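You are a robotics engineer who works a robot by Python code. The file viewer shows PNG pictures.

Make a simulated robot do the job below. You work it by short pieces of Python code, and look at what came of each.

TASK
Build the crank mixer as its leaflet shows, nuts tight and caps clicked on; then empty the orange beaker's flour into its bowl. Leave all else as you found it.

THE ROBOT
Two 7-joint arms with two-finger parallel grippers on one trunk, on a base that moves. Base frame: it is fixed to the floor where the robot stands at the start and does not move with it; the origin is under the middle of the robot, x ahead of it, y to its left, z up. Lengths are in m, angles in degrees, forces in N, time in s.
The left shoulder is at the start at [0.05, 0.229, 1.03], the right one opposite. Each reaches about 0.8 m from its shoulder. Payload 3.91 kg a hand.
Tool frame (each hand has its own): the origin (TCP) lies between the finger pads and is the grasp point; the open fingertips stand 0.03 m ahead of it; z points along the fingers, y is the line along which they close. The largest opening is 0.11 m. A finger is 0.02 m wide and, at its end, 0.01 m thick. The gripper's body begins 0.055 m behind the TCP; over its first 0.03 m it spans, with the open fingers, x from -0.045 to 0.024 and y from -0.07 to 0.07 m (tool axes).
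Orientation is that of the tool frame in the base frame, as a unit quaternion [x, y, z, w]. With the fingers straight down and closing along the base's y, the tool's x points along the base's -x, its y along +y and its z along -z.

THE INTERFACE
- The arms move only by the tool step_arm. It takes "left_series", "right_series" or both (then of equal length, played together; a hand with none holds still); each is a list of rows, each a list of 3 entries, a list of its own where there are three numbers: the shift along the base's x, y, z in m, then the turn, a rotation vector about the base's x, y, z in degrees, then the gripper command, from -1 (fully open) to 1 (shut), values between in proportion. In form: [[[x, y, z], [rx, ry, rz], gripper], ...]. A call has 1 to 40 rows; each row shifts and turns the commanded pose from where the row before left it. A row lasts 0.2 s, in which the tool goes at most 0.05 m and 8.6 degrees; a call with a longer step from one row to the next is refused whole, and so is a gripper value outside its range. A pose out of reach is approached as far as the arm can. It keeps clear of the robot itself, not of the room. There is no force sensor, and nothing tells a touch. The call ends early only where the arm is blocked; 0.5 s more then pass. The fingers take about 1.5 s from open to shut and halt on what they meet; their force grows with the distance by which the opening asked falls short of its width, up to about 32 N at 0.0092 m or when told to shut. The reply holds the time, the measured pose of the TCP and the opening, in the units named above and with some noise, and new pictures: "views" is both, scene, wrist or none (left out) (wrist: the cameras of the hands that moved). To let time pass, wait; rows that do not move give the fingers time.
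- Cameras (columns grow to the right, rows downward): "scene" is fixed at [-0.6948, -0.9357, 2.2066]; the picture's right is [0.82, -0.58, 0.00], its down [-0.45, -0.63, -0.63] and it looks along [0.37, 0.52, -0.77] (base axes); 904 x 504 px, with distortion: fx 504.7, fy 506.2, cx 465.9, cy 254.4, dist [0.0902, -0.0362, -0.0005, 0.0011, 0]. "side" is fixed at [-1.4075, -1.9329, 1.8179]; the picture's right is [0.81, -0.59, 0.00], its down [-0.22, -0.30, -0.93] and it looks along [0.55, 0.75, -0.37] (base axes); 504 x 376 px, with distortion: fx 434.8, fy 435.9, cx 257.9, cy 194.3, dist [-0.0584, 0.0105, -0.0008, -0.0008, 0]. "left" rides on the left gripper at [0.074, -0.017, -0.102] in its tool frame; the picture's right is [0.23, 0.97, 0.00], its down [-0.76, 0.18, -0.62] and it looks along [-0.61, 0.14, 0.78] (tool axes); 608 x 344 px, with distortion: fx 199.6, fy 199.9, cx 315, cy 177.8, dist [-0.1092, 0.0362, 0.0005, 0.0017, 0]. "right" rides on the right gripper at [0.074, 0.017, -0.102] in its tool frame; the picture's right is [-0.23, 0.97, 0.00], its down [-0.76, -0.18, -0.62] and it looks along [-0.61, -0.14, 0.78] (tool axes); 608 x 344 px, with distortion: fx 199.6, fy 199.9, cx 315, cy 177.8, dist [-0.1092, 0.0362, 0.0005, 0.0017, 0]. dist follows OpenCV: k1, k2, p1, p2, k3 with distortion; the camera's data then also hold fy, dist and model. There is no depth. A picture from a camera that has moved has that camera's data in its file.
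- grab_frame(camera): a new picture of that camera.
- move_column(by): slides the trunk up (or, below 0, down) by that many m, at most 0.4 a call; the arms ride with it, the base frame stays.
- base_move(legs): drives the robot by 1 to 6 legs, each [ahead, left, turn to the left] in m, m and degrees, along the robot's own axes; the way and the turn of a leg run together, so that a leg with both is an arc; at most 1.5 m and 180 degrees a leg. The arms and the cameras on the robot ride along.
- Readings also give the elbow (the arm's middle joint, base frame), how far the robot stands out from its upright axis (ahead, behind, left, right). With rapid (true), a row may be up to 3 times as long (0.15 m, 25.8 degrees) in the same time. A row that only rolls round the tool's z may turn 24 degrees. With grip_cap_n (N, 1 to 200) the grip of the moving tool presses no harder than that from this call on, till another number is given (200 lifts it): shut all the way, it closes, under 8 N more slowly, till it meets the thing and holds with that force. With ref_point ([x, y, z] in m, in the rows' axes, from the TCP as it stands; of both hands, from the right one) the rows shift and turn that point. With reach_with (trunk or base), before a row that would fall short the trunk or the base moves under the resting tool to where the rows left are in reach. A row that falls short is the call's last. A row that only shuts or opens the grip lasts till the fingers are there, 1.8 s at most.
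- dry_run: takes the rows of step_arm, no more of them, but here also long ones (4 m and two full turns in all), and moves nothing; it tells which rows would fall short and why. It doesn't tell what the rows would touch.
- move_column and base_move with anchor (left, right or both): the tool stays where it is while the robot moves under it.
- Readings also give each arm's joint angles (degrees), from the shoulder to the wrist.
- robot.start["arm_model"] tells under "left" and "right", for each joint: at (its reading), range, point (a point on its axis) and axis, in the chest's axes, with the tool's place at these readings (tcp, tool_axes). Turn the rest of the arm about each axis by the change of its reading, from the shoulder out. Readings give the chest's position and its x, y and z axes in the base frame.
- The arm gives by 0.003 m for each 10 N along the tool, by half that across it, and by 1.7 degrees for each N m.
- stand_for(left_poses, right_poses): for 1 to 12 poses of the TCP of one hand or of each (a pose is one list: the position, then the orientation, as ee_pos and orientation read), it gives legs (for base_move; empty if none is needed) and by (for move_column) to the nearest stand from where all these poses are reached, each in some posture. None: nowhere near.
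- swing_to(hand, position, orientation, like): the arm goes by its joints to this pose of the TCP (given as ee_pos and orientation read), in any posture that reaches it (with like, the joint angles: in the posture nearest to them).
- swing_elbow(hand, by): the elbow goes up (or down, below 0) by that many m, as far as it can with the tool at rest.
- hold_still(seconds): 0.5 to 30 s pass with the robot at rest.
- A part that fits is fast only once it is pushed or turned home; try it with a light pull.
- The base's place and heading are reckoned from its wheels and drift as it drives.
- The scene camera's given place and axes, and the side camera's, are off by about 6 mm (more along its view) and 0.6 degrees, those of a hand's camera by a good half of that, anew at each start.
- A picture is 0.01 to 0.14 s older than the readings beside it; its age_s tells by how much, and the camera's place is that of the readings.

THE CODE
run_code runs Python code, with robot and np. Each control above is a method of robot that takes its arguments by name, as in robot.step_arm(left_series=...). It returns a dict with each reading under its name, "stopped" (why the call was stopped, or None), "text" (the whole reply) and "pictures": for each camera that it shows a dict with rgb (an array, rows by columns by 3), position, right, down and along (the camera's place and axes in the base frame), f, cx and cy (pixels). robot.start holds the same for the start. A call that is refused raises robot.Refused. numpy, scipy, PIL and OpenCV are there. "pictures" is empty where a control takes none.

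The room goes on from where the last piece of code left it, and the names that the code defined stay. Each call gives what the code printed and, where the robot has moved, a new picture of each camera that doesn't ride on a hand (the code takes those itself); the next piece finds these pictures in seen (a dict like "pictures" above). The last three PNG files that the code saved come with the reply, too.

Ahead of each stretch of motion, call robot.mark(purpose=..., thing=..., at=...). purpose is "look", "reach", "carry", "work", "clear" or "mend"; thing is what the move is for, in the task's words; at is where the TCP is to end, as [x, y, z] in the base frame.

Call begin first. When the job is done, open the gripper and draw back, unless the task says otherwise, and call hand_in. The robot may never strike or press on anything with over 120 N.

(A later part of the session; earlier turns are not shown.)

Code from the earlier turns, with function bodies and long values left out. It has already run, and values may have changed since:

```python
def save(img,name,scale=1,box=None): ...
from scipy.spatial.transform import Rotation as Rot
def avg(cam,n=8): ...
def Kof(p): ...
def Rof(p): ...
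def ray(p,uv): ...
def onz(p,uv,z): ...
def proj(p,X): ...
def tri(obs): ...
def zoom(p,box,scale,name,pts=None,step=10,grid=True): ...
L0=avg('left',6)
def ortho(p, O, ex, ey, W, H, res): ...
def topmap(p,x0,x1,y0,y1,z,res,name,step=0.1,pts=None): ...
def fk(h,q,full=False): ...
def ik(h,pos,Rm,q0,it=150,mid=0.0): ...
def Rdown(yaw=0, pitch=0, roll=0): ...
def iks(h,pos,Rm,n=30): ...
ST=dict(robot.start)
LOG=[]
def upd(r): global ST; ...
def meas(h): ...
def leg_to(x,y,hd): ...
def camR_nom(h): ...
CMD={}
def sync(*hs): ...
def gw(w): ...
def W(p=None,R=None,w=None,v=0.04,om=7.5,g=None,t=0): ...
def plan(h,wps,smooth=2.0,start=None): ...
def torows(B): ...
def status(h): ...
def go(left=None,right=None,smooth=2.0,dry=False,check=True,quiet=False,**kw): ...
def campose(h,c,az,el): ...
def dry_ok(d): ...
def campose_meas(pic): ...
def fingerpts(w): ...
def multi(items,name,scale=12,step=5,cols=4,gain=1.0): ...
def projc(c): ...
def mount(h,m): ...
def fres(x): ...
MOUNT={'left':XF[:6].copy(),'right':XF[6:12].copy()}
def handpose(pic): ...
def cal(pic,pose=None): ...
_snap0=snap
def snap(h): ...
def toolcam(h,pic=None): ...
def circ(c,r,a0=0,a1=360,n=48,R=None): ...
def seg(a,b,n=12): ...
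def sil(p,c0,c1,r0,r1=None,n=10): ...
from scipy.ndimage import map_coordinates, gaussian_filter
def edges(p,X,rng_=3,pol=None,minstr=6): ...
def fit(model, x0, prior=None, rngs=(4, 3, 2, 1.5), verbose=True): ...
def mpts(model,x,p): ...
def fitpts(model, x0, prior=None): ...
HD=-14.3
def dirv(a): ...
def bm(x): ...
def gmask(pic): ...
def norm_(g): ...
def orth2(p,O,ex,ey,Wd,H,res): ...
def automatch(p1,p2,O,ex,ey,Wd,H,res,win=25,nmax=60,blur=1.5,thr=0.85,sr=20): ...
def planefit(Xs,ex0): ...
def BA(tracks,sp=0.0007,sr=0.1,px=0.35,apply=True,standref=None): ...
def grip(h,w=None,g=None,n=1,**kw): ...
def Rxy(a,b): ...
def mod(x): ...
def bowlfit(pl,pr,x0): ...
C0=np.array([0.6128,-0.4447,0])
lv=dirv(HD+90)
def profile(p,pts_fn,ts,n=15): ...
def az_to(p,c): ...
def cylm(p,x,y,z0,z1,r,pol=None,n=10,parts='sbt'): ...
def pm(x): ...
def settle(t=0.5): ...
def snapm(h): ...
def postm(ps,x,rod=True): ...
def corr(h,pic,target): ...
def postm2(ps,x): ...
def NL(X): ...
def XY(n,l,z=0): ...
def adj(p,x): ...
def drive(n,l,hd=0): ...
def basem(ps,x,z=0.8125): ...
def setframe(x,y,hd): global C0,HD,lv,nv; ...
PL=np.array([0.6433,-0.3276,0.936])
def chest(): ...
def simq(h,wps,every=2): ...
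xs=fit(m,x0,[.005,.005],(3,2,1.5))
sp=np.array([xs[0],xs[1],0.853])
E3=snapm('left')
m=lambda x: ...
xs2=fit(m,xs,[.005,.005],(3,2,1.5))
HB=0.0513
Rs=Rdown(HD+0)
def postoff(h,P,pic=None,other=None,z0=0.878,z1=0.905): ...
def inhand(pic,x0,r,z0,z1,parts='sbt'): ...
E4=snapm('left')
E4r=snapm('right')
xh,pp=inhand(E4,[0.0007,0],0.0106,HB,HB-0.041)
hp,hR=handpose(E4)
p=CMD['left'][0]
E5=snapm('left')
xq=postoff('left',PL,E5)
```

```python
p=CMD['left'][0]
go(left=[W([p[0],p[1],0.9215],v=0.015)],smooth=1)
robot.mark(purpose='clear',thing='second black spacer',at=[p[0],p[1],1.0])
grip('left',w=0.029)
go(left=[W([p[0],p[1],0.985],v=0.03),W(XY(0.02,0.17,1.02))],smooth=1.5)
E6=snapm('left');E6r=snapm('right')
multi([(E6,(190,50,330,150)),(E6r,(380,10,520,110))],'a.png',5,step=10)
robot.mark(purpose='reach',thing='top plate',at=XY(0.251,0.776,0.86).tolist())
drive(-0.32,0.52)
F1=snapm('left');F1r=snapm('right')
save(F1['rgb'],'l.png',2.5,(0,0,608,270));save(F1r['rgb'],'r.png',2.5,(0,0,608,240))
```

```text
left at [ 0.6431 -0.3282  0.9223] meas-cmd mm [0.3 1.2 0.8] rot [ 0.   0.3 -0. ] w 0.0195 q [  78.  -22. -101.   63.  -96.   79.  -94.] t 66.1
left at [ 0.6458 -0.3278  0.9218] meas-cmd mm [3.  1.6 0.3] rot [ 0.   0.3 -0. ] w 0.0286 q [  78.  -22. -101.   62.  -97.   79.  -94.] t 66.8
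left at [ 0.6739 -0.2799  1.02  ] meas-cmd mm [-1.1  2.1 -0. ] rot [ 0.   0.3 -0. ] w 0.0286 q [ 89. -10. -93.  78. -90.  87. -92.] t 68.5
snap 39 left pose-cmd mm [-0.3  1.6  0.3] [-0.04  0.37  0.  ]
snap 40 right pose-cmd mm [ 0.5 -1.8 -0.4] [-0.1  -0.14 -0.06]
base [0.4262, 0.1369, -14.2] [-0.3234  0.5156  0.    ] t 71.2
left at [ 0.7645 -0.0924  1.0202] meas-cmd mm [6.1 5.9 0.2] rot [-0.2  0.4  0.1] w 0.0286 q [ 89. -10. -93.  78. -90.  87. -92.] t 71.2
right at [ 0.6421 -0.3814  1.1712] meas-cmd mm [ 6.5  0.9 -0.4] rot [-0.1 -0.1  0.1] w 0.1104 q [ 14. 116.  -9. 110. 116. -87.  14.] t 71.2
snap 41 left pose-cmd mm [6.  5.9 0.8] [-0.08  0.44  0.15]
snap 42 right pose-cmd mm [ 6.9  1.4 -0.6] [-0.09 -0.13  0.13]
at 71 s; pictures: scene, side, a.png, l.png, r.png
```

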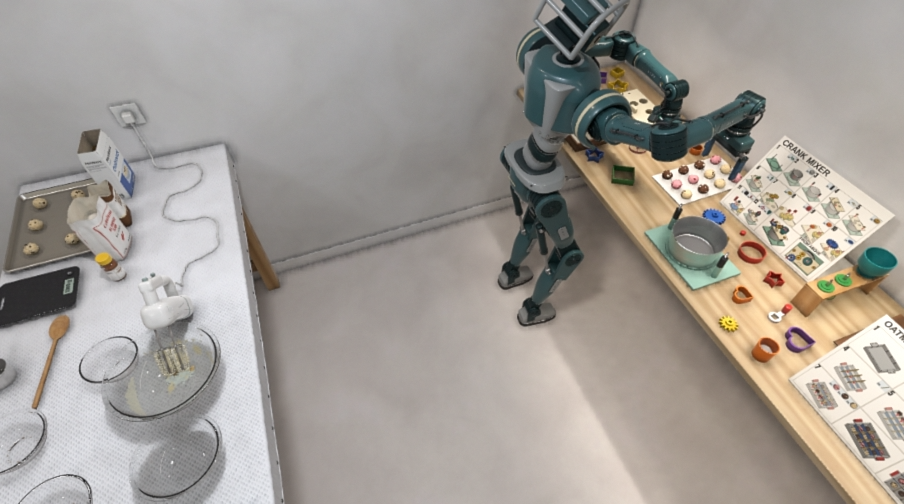

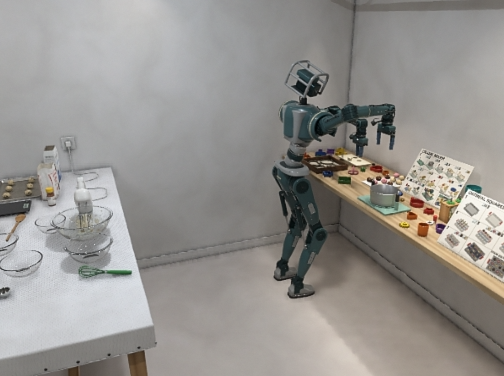

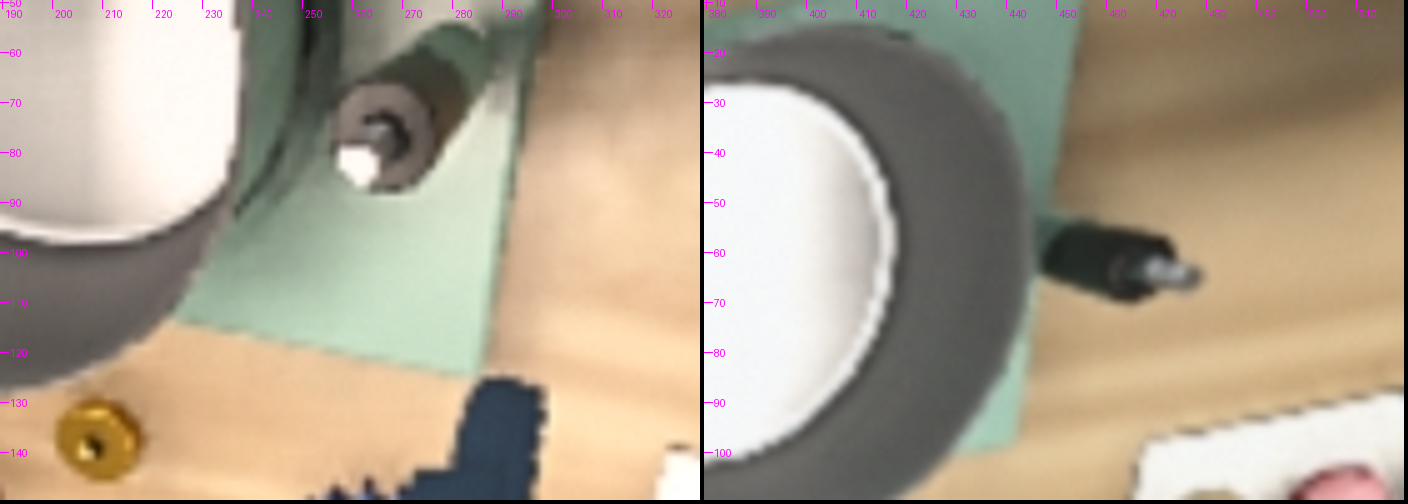

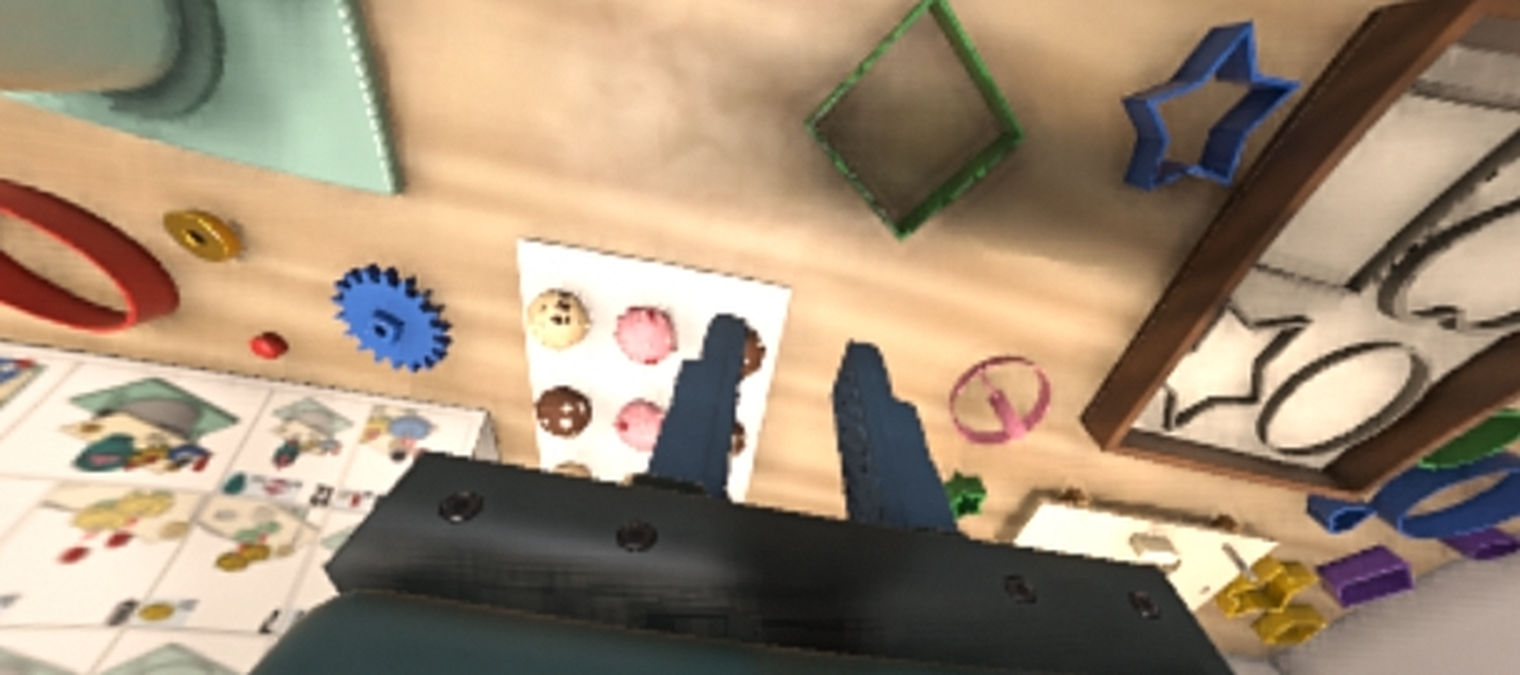

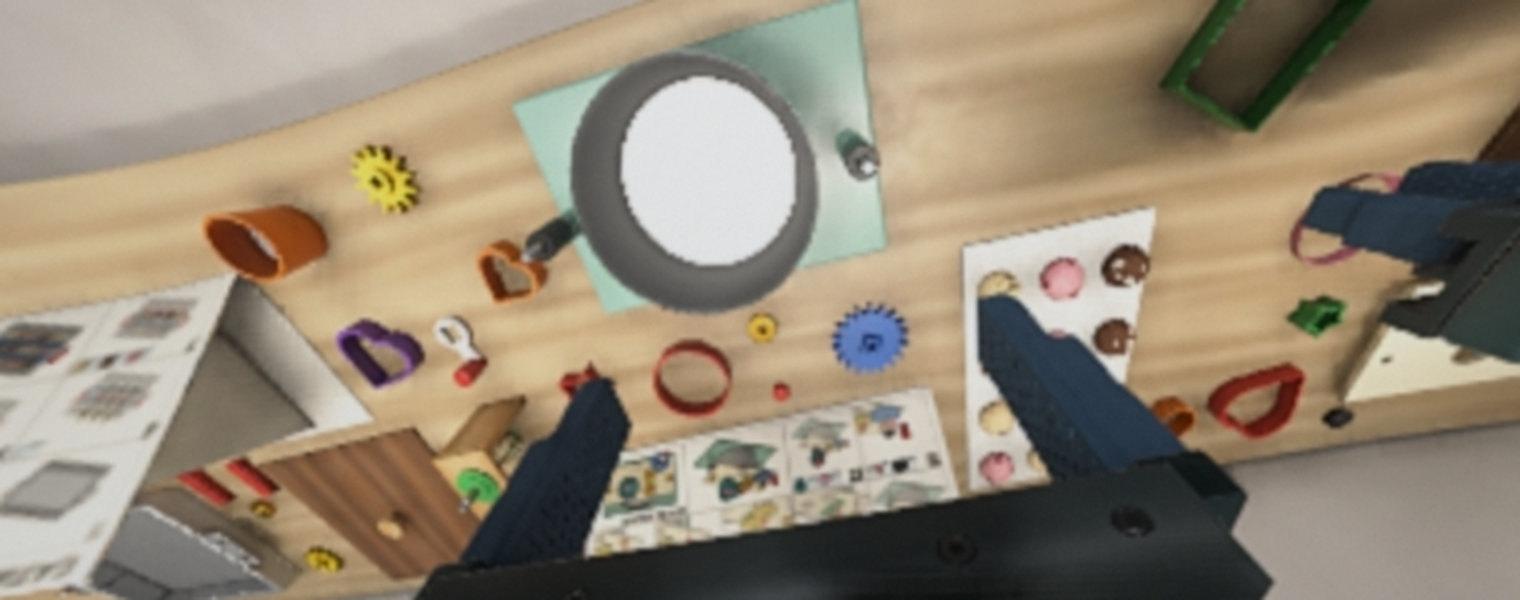

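```python
for h in CMD: CMD[h]=(CMD[h][0]+[0.0064,0.0038,0],CMD[h][1])
def hp_now(h):
    p=_snap0(h); LOG.pop(); return handpose(p)
def drive(n,l,hd=0):
    X=XY(n,l); pre={h:hp_now(h) for h in CMD}
    r=upd(robot.base_move(legs=[leg_to(X[0],X[1],HD+hd)])); b1=ST['robot x, y, heading']
    print('base',b1,NL(np.r_[b1[:2],0]),'t',ST['t'])
    post={h:hp_now(h) for h in CMD}
    yaw=np.mean([Rot.from_matrix(post[h][1]@pre[h][1].T).as_rotvec()[2] for h in CMD]); Rz=Rot.from_rotvec([0,0,yaw]).as_matrix()
    t=np.mean([post[h][0]-Rz@pre[h][0] for h in CMD],0); t[2]=0
    for h in CMD: CMD[h]=(Rz@CMD[h][0]+t,Rz@CMD[h][1]); status(h)
    return r
def vis(h,p,R,X,w=0.05):
    q=dict(L0); t,Rc=mount(h,MOUNT[h]); q['position']=p+R@t; q['right'],q['down'],q['along']=(R@Rc).T; q['hand']=h;q['w']=w
    m=gmask(q); uv=proj(q,X).reshape(-1,2)
    return [(tuple(u.round().astype(int).tolist()),bool(0<u[0]<607 and 0<u[1]<343 and m[int(u[1]),int(u[0])])) for u in uv]
ps=[(F1r,'F',0.03,0.25),(F1r,'F',0.6,0.97),(F1r,'R',0.03,0.45),(F1r,'L',0.1,0.55),(F1r,'L',0.75,0.97),(F1r,'B',0.8,0.97),(F1,'B',0.6,0.97)]
xb=fit(lambda x:basem(ps,x),[C0[0],C0[1],HD],[.02,.02,2],(6,4,3,2,1.5)); setframe(*xb)
holes=np.array([XY(0.30,0.66,0.825),XY(0.30,0.896,0.825),XY(0.251,0.776,0.85)])
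p1,R1_=XY(0.27,0.745,0.99),Rdown(HD+25)
print(vis('left',p1,R1_,holes,0.04))
go(left=[W(XY(0.16,0.58,1.01),Rdown(HD+8),w=0.04,v=0.045),W(p1,R1_,v=0.035)])
print('elbow',NL(ST['left_elbow']))
F2=snapm('left'); save(F2['rgb'],'l.png',2.5,(0,0,608,240))
```

```text
fit [  0.6161  -0.443  -14.0915] sd mm [ 0.12  0.15 64.01] n 137 med px 0.36
[((246, 70), True), ((376, 165), False), ((345, 102), True)]
left at [1.059  0.2178 0.9885] meas-cmd mm [-0.4  4.  -1.5] rot [-0.   0.3  0.3] w 0.0396 q [  86.   30.  -93.   62.  -90.   84. -124.] t 74.3
elbow [0.0025 0.8884 1.2121]
snap 43 left pose-cmd mm [ 0.6  3.4 -1. ] [-0.07  0.41  0.33]
at 74 s; pictures: scene, side, l.png
```

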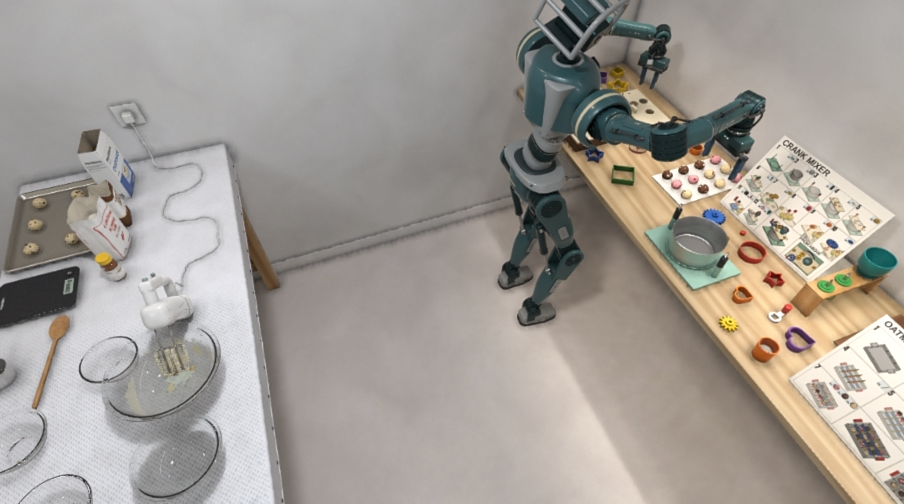

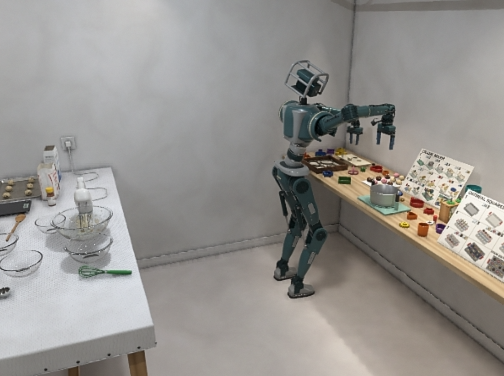

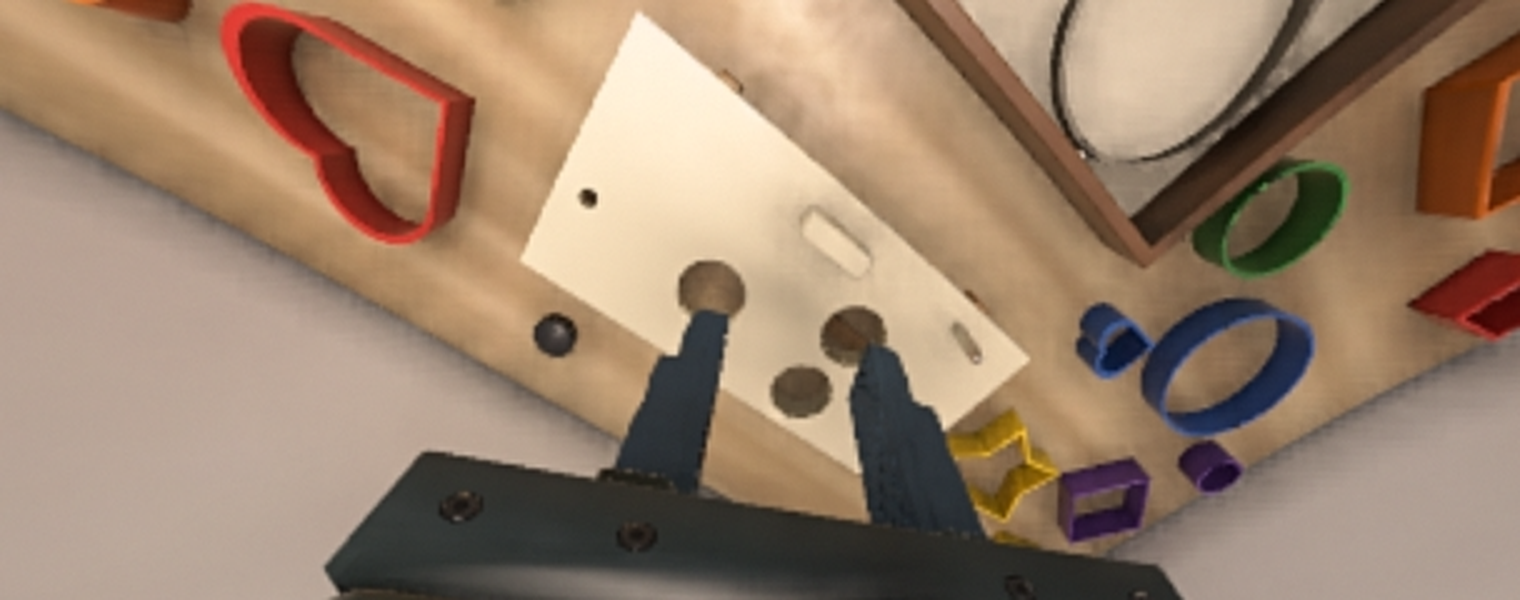

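```python
print(NL(onz(F2,[(256,4.5),(412,143.5),(208.5,104),(235.5,79),(284.5,116.5),(341.5,134.5),(320.5,156.5)],0.825)))
bk=onz(F2,(334,98),0.85); print(NL(bk))
go(left=[W(np.r_[bk[:2],0.945],Rdown(HD+90),v=0.03)])
F3=snapm('left'); save(F3['rgb'],'l.png',2.5,(0,0,608,240))
zoom(F2,(200,0,420,200),6,'a.png');zoom(F3,(150,0,400,220),5.5,'b.png')
```

```text
[[0.2349 0.641  0.825 ]
 [0.2339 0.9112 0.825 ]
 [0.3683 0.6412 0.825 ]
 [0.3166 0.6574 0.825 ]
 [0.3204 0.7346 0.825 ]
 [0.2918 0.8156 0.825 ]
 [0.3403 0.8156 0.825 ]]
[0.2547 0.7652 0.85  ]
left at [1.0473 0.2389 0.9458] meas-cmd mm [-2.2  1.8  0.8] rot [-0.3 -0.1  0.1] w 0.0396 q [ 82.  34. -95.  66. -92.  78. -58.] t 76.9
snap 44 left pose-cmd mm [-0.9  1.   0.3] [-0.36 -0.14  0.19]
at 77 s; pictures: scene, side, l.png, a.png, b.png
```

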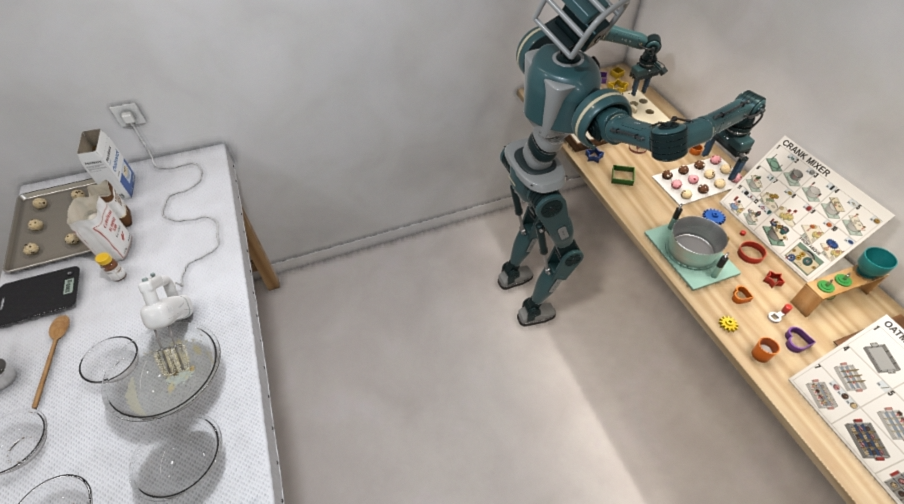

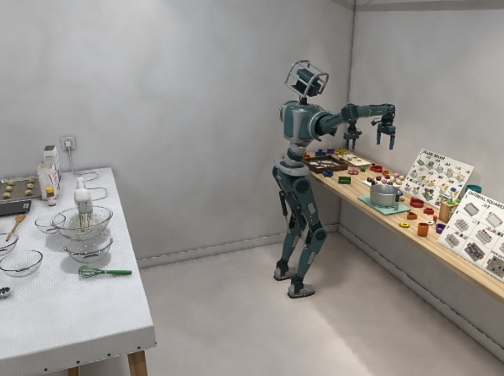

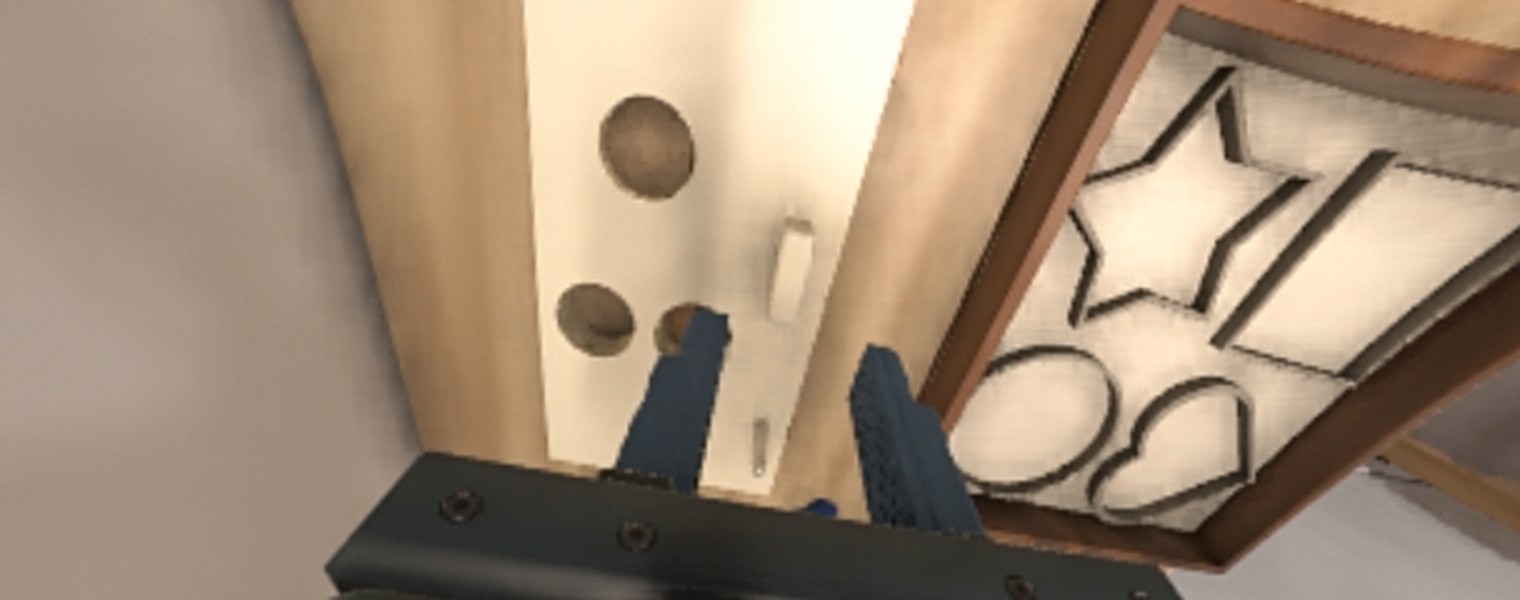

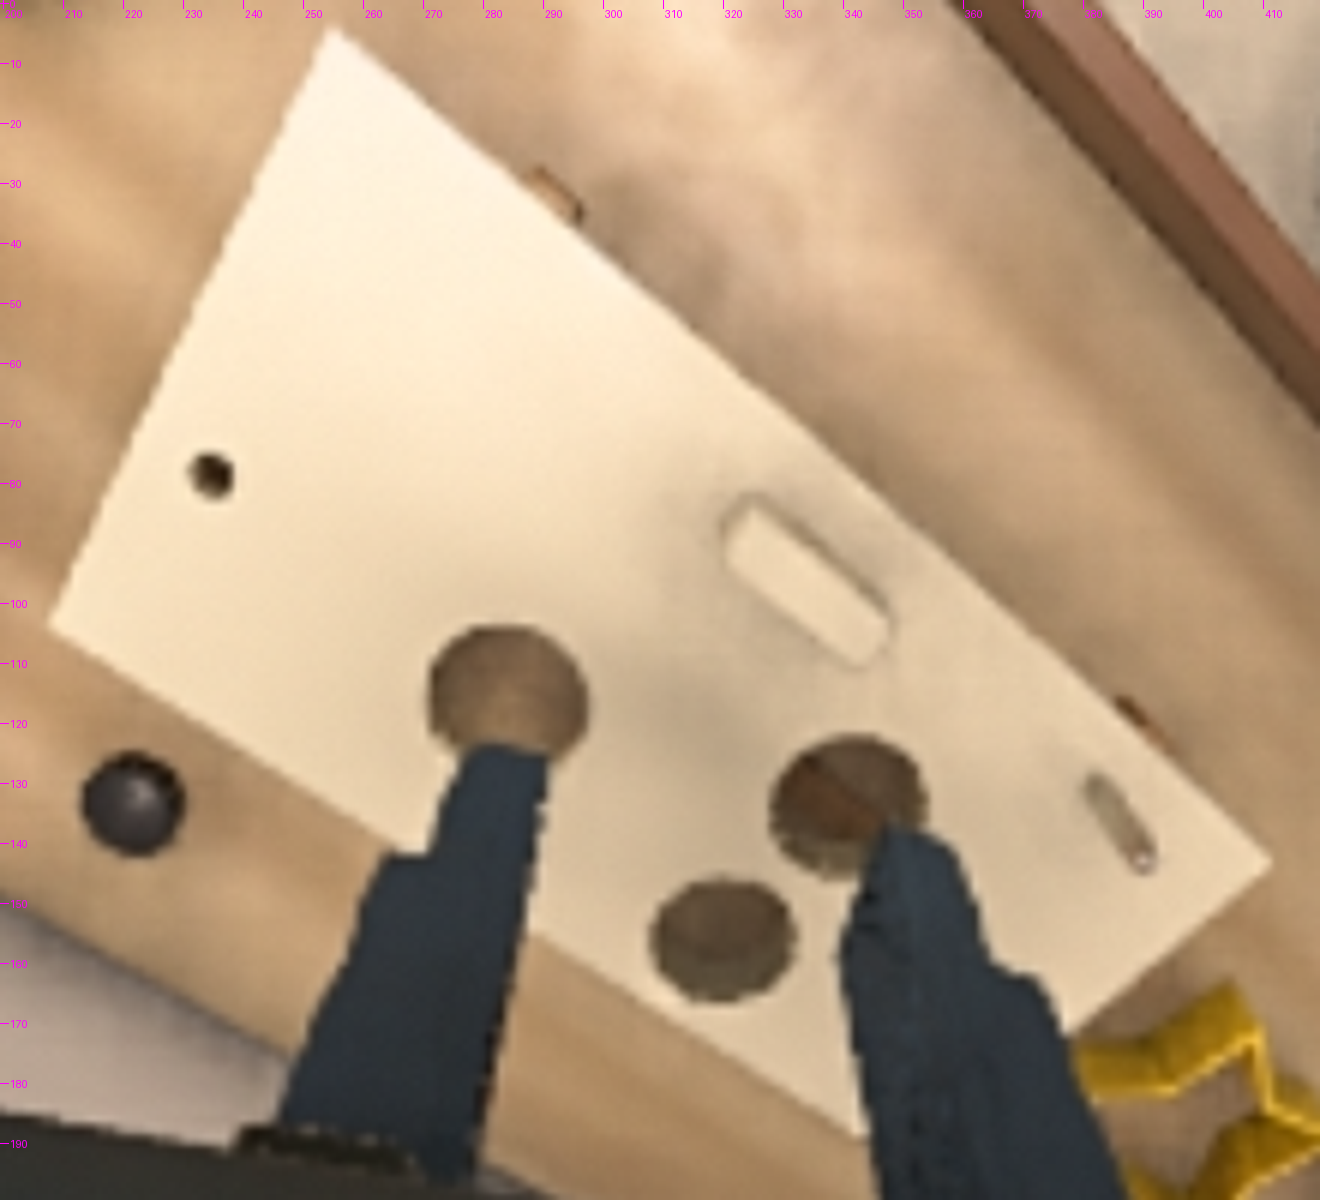

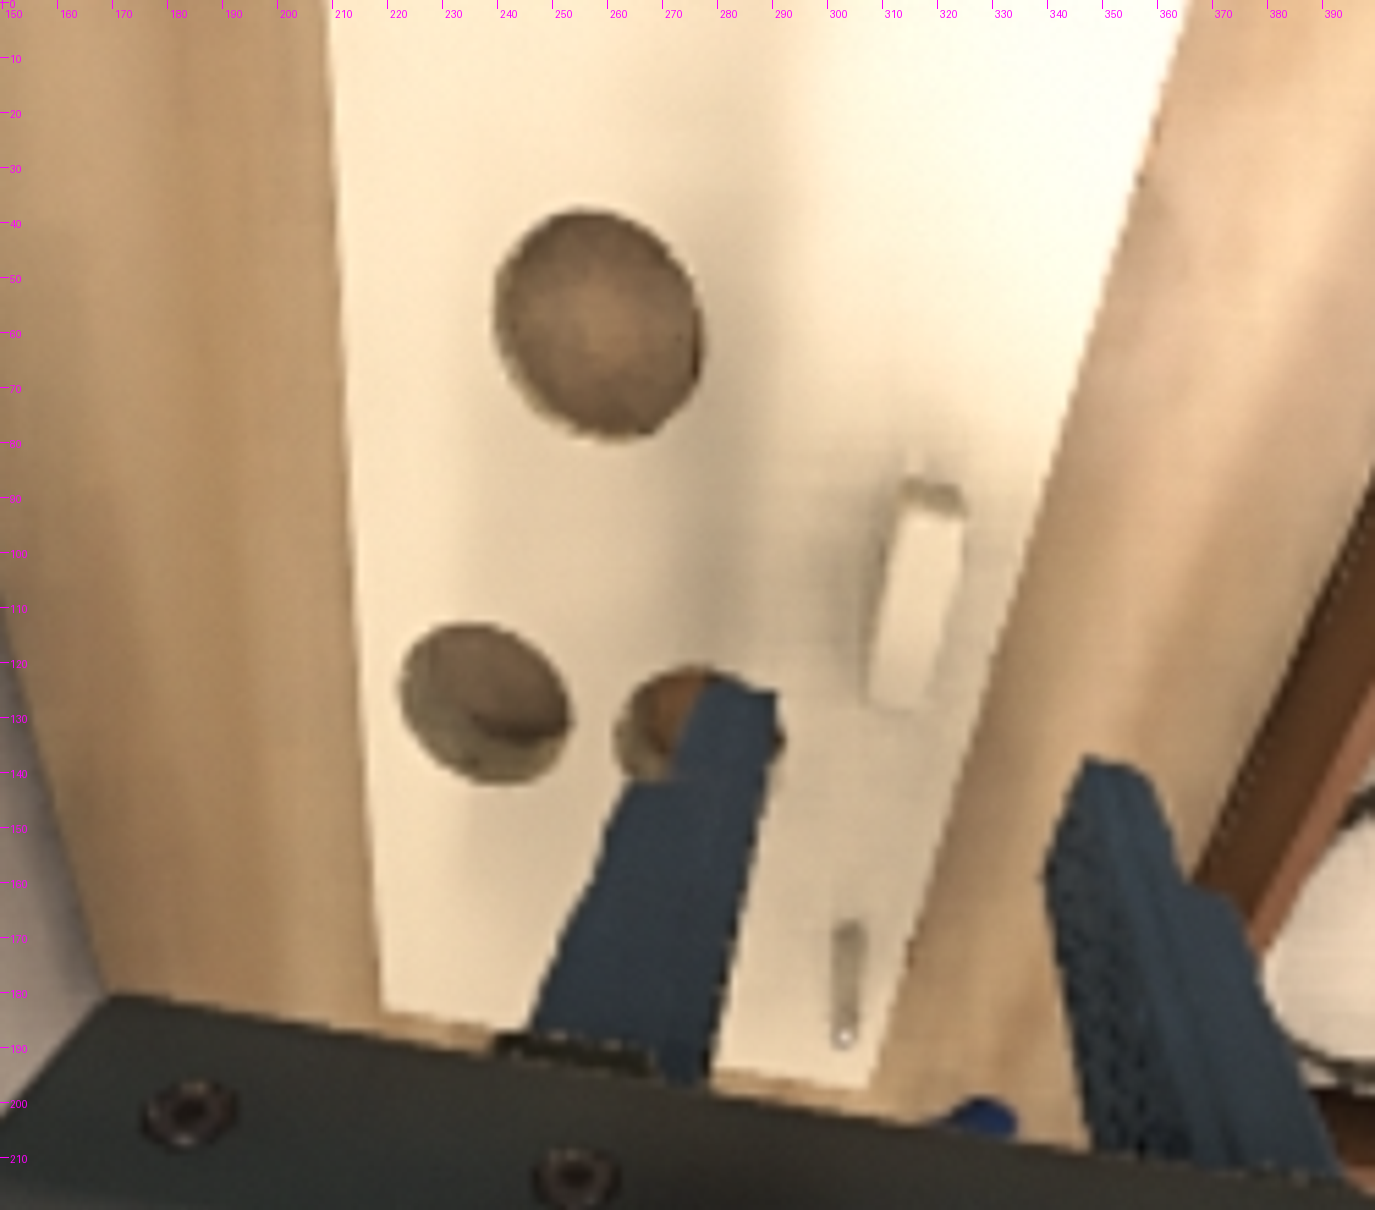

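```python
# plate frame: origin between the post holes on the top face; axes n,l,z
PG=dict(af=0.082,ab=0.052,b=0.135,hl=0.118,rh=0.0045,hn=0.004,hL=-0.041,hr=0.0175,b1n=-0.025,b1l=0.04,b2n=0.024,b2l=0.04,br=0.017)
keys=list(PG)
def platem(items,c,R,G):
    out=[]; T=lambda X:np.array(X)@R.T+c
    cor={'FR':[-G['af'],-G['b'],0],'FL':[-G['af'],G['b'],0],'BR':[G['ab'],-G['b'],0],'BL':[G['ab'],G['b'],0]}
    E={'F':('FR','FL'),'B':('BR','BL'),'L':('FL','BL'),'R':('FR','BR')}
    Cc={'hop':([G['hn'],G['hL'],0],G['hr']),'b1':([G['b1n'],G['b1l'],0],G['br']),'b2':([G['b2n'],G['b2l'],0],G['br']),'hR':([0,-G['hl'],0],G['rh']),'hL':([0,G['hl'],0],G['rh'])}
    for it in items:
        p,k=it[:2]
        if k in E:
            a,b=np.array(cor[E[k][0]]),np.array(cor[E[k][1]]); s0,s1=it[2:] if len(it)>2 else(0.03,0.97)
            out.append((p,T(seg(a+(b-a)*s0,a+(b-a)*s1,30))))
        else:
            a0,a1=it[2:] if len(it)>2 else(0,360)
            out.append((p,T(circ(Cc[k][0],Cc[k][1],a0,a1,12 if k in('hR','hL') else 28))))
    return out
Rz=lambda a:Rot.from_euler('z',a,degrees=True).as_matrix()
items=[(F2,k) for k in('F','B','L','R','hop','b1','b2','hR')]+[(F3,k) for k in('F','B','L','hop','b1','b2')]
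c0=XY(0.3166,0.776,0.825)
m=lambda x:platem(items,x[:3],Rz(x[3]),dict(zip(keys,x[4:])))
xP=fit(m,np.r_[c0,HD,[PG[k] for k in keys]],[.01,.01,.01,2]+[.005]*len(keys),(5,4,3,2,1.5))
PG=dict(zip(keys,xP[4:])); print({k:round(v,4) for k,v in PG.items()})
Pc,PRm=xP[:3],Rz(xP[3])
for k,o in{'pin top':[(F2,(389.8,142.8)),(F3,(303.2,187.6))],'pin foot':[(F2,(383,131)),(F3,(304,169.3))],'blk FR':[(F2,(325,83.5)),(F3,(325,94))],'blk BR':[(F2,(318.6,92.5)),(F3,(312.3,92))],'blk FL':[(F2,(349,104)),(F3,(317.5,129.5))],'blk BL':[(F2,(342.5,112)),(F3,(306.5,128))]}.items():
    X,r=tri(o); print(k,(X-Pc)@PRm,r)
zoom(F2,(200,0,420,200),5,'a.png',mpts(m,xP,F2));zoom(F3,(190,0,400,220),4.5,'b.png',mpts(m,xP,F3))
```

```text
fit [  1.1094   0.2309   0.8307 -13.9566   0.0804   0.0507   0.1327   0.1161
   0.0042   0.0046  -0.0401   0.0186  -0.0234   0.0387   0.0237   0.0384
   0.0188] sd mm [ 0.35  0.2   0.49 52.4   0.35  0.31  0.29  0.36  0.18  0.3   0.21  0.09
  0.36  0.31  0.34  0.24  0.1 ] n 278 med px 0.13
{'af': np.float64(0.0804), 'ab': np.float64(0.0507), 'b': np.float64(0.1327), 'hl': np.float64(0.1161), 'rh': np.float64(0.0042), 'hn': np.float64(0.0046), 'hL': np.float64(-0.0401), 'hr': np.float64(0.0186), 'b1n': np.float64(-0.0234), 'b1l': np.float64(0.0387), 'b2n': np.float64(0.0237), 'b2l': np.float64(0.0384), 'br': np.float64(0.0188)}
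pin top [-0.0655  0.0799  0.0371] [array([-0. , -0.2]), array([-0.1,  0.1])]
pin foot [-0.0653  0.0848 -0.0057] [array([-0.2, -0.6]), array([-0.4,  0.5])]
blk FR [-0.0654 -0.0269  0.0176] [array([0.1, 0.2]), array([ 0.1, -0.3])]
blk BR [-0.0529 -0.0263  0.0184] [array([0.2, 0.3]), array([ 0.2, -0.4])]
blk FL [-0.0663  0.009   0.0237] [array([-0.1, -0.1]), array([-0.1,  0.1])]
blk BL [-0.0546  0.0089  0.0259] [array([-0. , -0.1]), array([-0.1,  0.1])]
at 77 s; pictures: a.png, b.png
```

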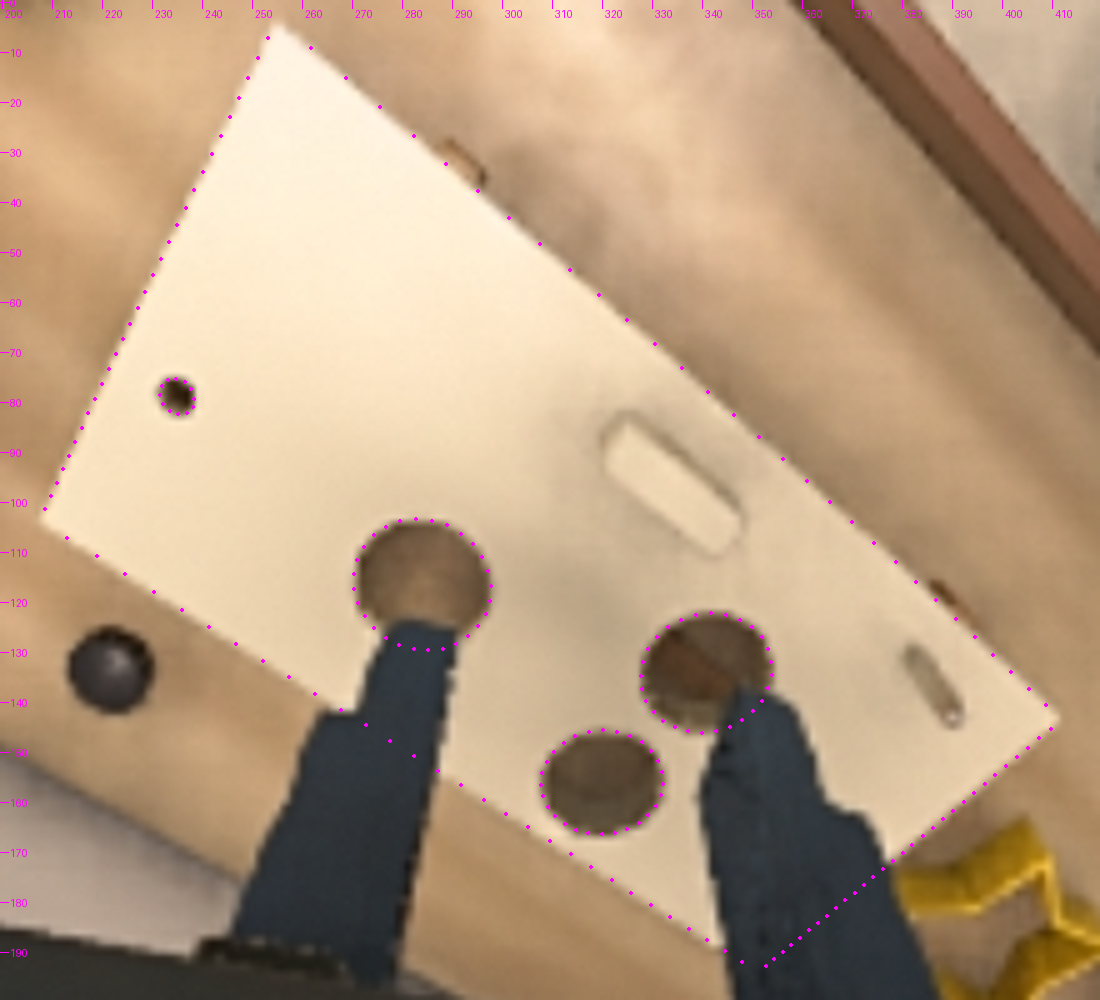

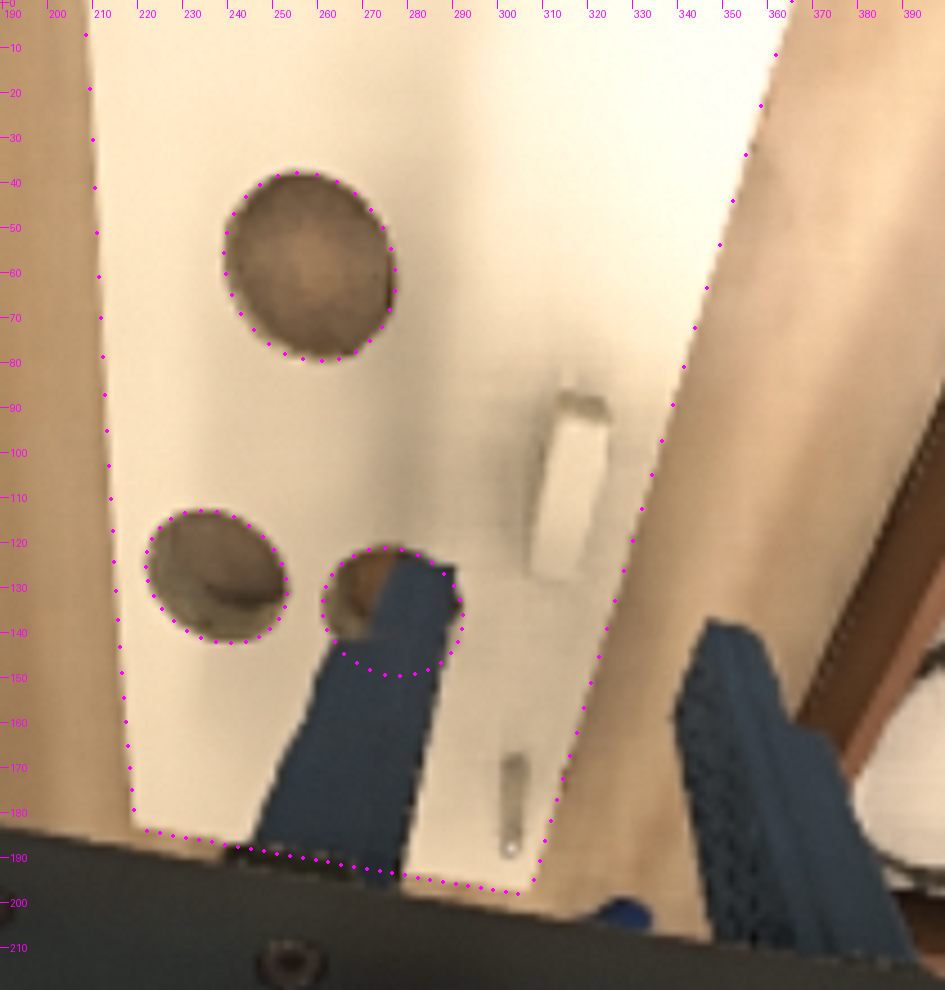

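```python
blk=onz(F3,(315.3,110),0.851); print((blk-Pc)@PRm)
g=np.r_[blk[:2]+0.003*lv[:2],0.862]
Rg=Rdown(xP[3]+90)
go(left=[W(g+[0,0,0.02],Rg,v=0.03),W(g,v=0.01)])
F4=snapm('left')
items=[(F2,k) for k in('F','B','L','R','hop','b1','b2','hR')]+[(F3,k) for k in('F','B','L','hop','b1','b2')]+[(F4,k) for k in('F','B','hop','b2')]
def withpose(p,d):
    q=dict(p); q['position']=np.array(p['position'])+d[:3]
    if len(d)>3: q['right'],q['down'],q['along']=(Rot.from_rotvec(d[3:6]).as_matrix()@Rof(p)).T
    return q
for p in(F2,F3,F4): p['sm']=gaussian_filter(p['rgb'].astype(float),(0.5,0.5,0))
def m(x):
    q={id(p):withpose(p,x[17+6*i:23+6*i]) for i,p in enumerate((F2,F3,F4))}
    return platem([(q[id(it[0])],)+it[1:] for it in items],x[:3],Rz(x[3]),dict(zip(keys,x[4:17])))
x0=np.r_[xP[:2],0.827,xP[3],xP[4:]*1.016,np.zeros(18)]; x0[7]=0.118
pri=[.01,.01,.01,2]+[.005]*3+[0.0003]+[.005]*9+([0.0006]*3+[0.001]*3)*3
xP2=fit(m,x0,pri,(5,4,3,2,1.5))
PG=dict(zip(keys,xP2[4:17])); print({k:round(float(v),4) for k,v in PG.items()}); Pc,PRm=xP2[:3],Rz(xP2[3])
zoom(F4,(100,0,460,220),4,'b.png',np.vstack([proj(withpose(F4,xP2[29:35]),q[1]) for q in platem([(F4,k) for k in('F','B','hop','b1','b2')],Pc,PRm,PG)]),step=20)
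```

```text
[-0.0596 -0.0098  0.0203]
left at [1.0501 0.2416 0.8629] meas-cmd mm [0.2 2.9 0.9] rot [-0.3 -0.1 -0.1] w 0.0396 q [ 73.  30. -96.  56. -94.  70. -62.] t 78.6
snap 45 left pose-cmd mm [-0.   2.5  0.7] [-0.37 -0.12 -0.02]
fit [  1.1104   0.2318   0.8269 -14.0121   0.0816   0.0517   0.1347   0.1179
   0.0043   0.005   -0.0404   0.0192  -0.0239   0.0394   0.0241   0.0393
   0.0192  -0.0006   0.0002  -0.       0.0003   0.0005  -0.0008   0.0002
   0.       0.0004  -0.0001  -0.0002   0.0005   0.0004  -0.0002  -0.0004
  -0.0002  -0.0001   0.0003] sd mm [ 0.52  0.46  0.76 58.42  0.39  0.37  0.4   0.28  0.18  0.31  0.25  0.08
  0.37  0.35  0.35  0.31  0.11  0.41  0.41  0.43  0.92  0.92  0.85  0.39
  0.4   0.41  0.93  0.95  0.86  0.39  0.39  0.42  0.94  0.96  0.89] n 348 med px 0.12
{'af': 0.0816, 'ab': 0.0517, 'b': 0.1347, 'hl': 0.1179, 'rh': 0.0043, 'hn': 0.005, 'hL': -0.0404, 'hr': 0.0192, 'b1n': -0.0239, 'b1l': 0.0394, 'b2n': 0.0241, 'b2l': 0.0393, 'br': 0.0192}
at 79 s; pictures: scene, side, b.png
```

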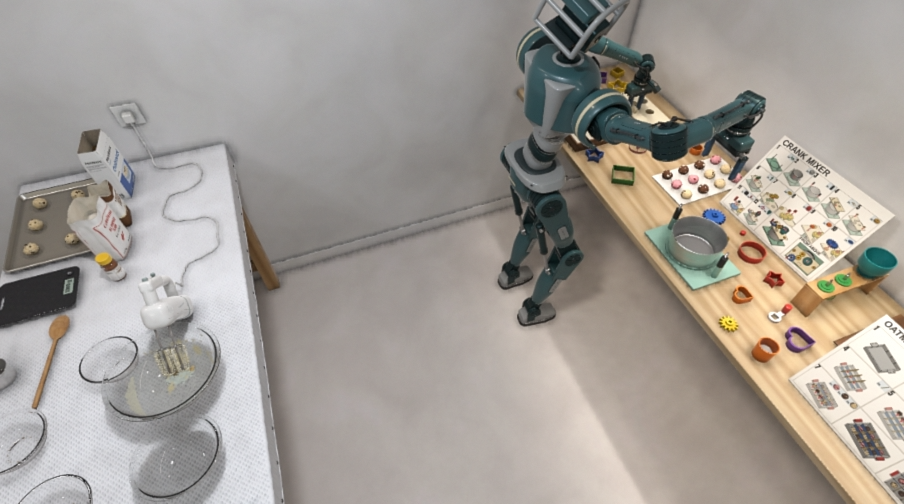

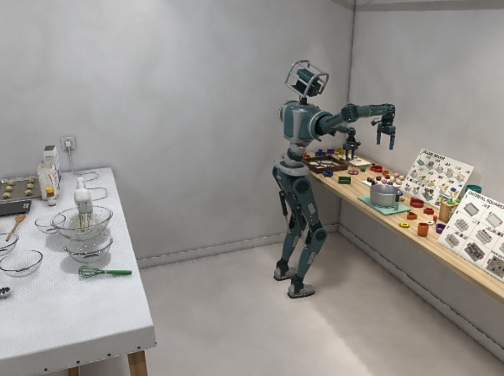

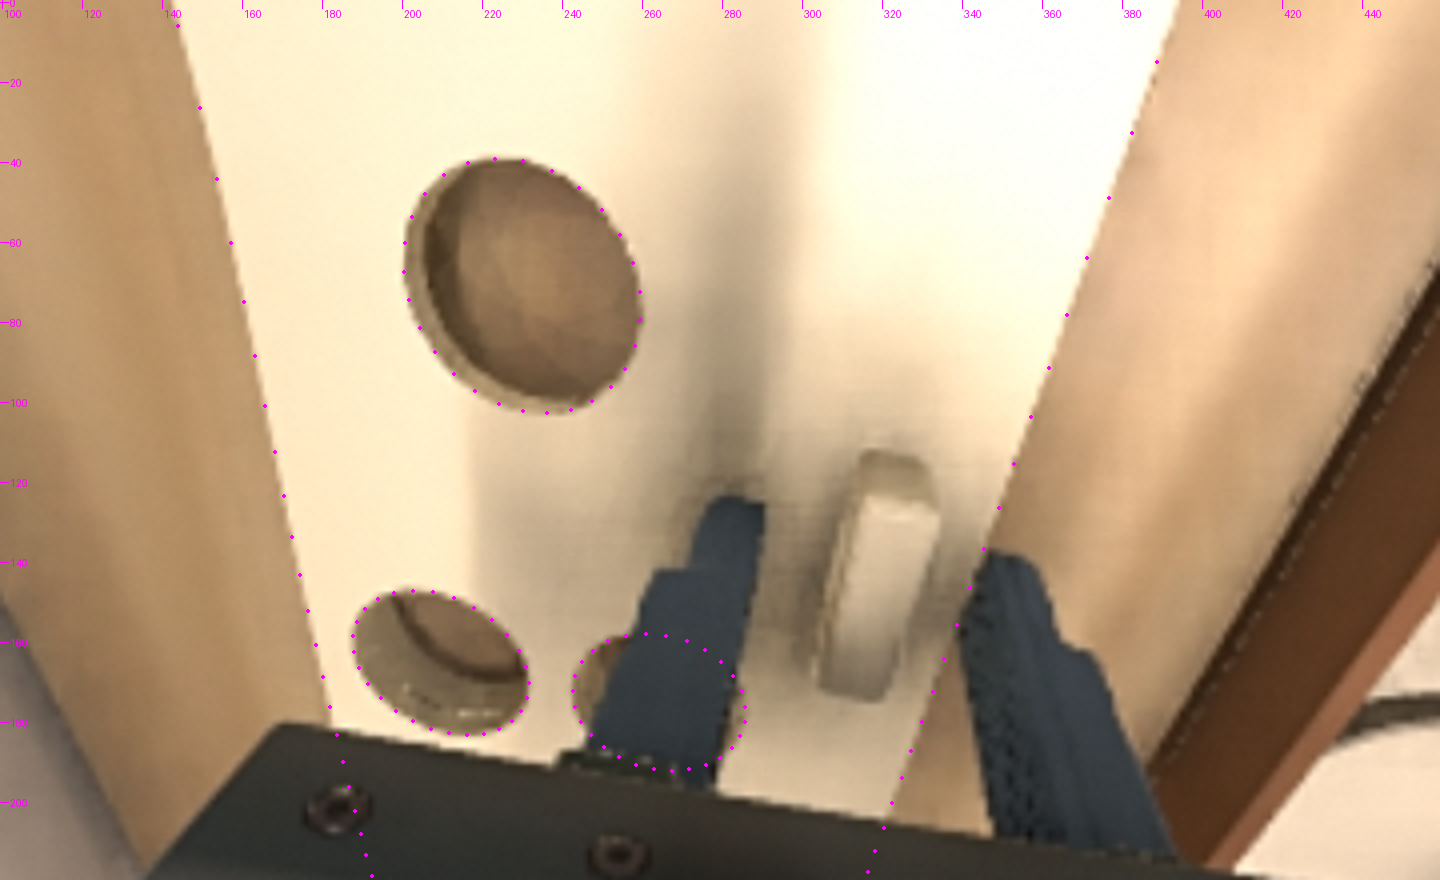

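```python
p=CMD['left'][0]
go(left=[W(p+[0,0,-0.003],v=0.005)],smooth=0.5)
grip('left',g=1)
robot.mark(purpose='carry',thing='top plate',at=XY(-0.06,-0.007,0.948).tolist())
p=CMD['left'][0]
go(left=[W(p+[0,0,0.06],v=0.02),W(XY(0.15,0.66,1.0),v=0.035),W(XY(0.035,0.48,1.03),v=0.035)])
F5=snapm('left')
def plate_inhand(pic,x0):
    tc=toolcam(pic['hand'],pic); tc['mask']=pic['mask']
    Rb=np.array([[0,-1,0],[-1,0,0],[0,0,-1.]]).T
    m=lambda x:platem([(tc,k) for k in('F','B','hop','b1','b2')],x[:3],Rot.from_rotvec(x[3:6]).as_matrix()@Rb,PG)
    x=fit(m,x0,[.005]*3+[.03]*3,(6,4,3,2,1.5)); print('deg',np.degrees(x[3:]))
    return x,Rot.from_rotvec(x[3:6]).as_matrix()@Rb,mpts(m,x,tc)
hp,hR=handpose(F4); print('before',(Pc-hp)@hR)
xh,Rh,pp=plate_inhand(F5,np.r_[(Pc-hp)@hR-[0,0,0.003],0,0,0])
zoom(F5,(100,0,460,220),4,'b.png',pp,step=20)
```

```text
left at [1.0501 0.2421 0.8595] meas-cmd mm [0.2 3.4 0.5] rot [-0.3 -0.1 -0. ] w 0.0396 q [ 73.  30. -96.  56. -94.  70. -62.] t 79.3
left at [1.0501 0.242  0.8595] meas-cmd mm [0.2 3.3 0.5] rot [-0.3 -0.1 -0. ] w 0.0138 q [ 73.  30. -96.  56. -94.  70. -62.] t 80.1
left at [0.7668 0.0147 1.0348] meas-cmd mm [-0.1  0.7  4.8] rot [-0.2  0.1 -0. ] w 0.0137 q [ 89.  10. -91. 104. -91.  89.   4.] t 84.1
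snap 46 left pose-cmd mm [0.4 0.8 4. ] [-0.3   0.12  0.03]
before [-0.0057 -0.0608  0.036 ]
fit [-0.0053 -0.0608  0.0323 -0.0034 -0.0097  0.0009] sd mm [0.09 0.09 0.17 3.8  3.04 1.66] n 75 med px 0.12
deg [-0.1966 -0.5552  0.0528]
at 84 s; pictures: scene, side, b.png
```

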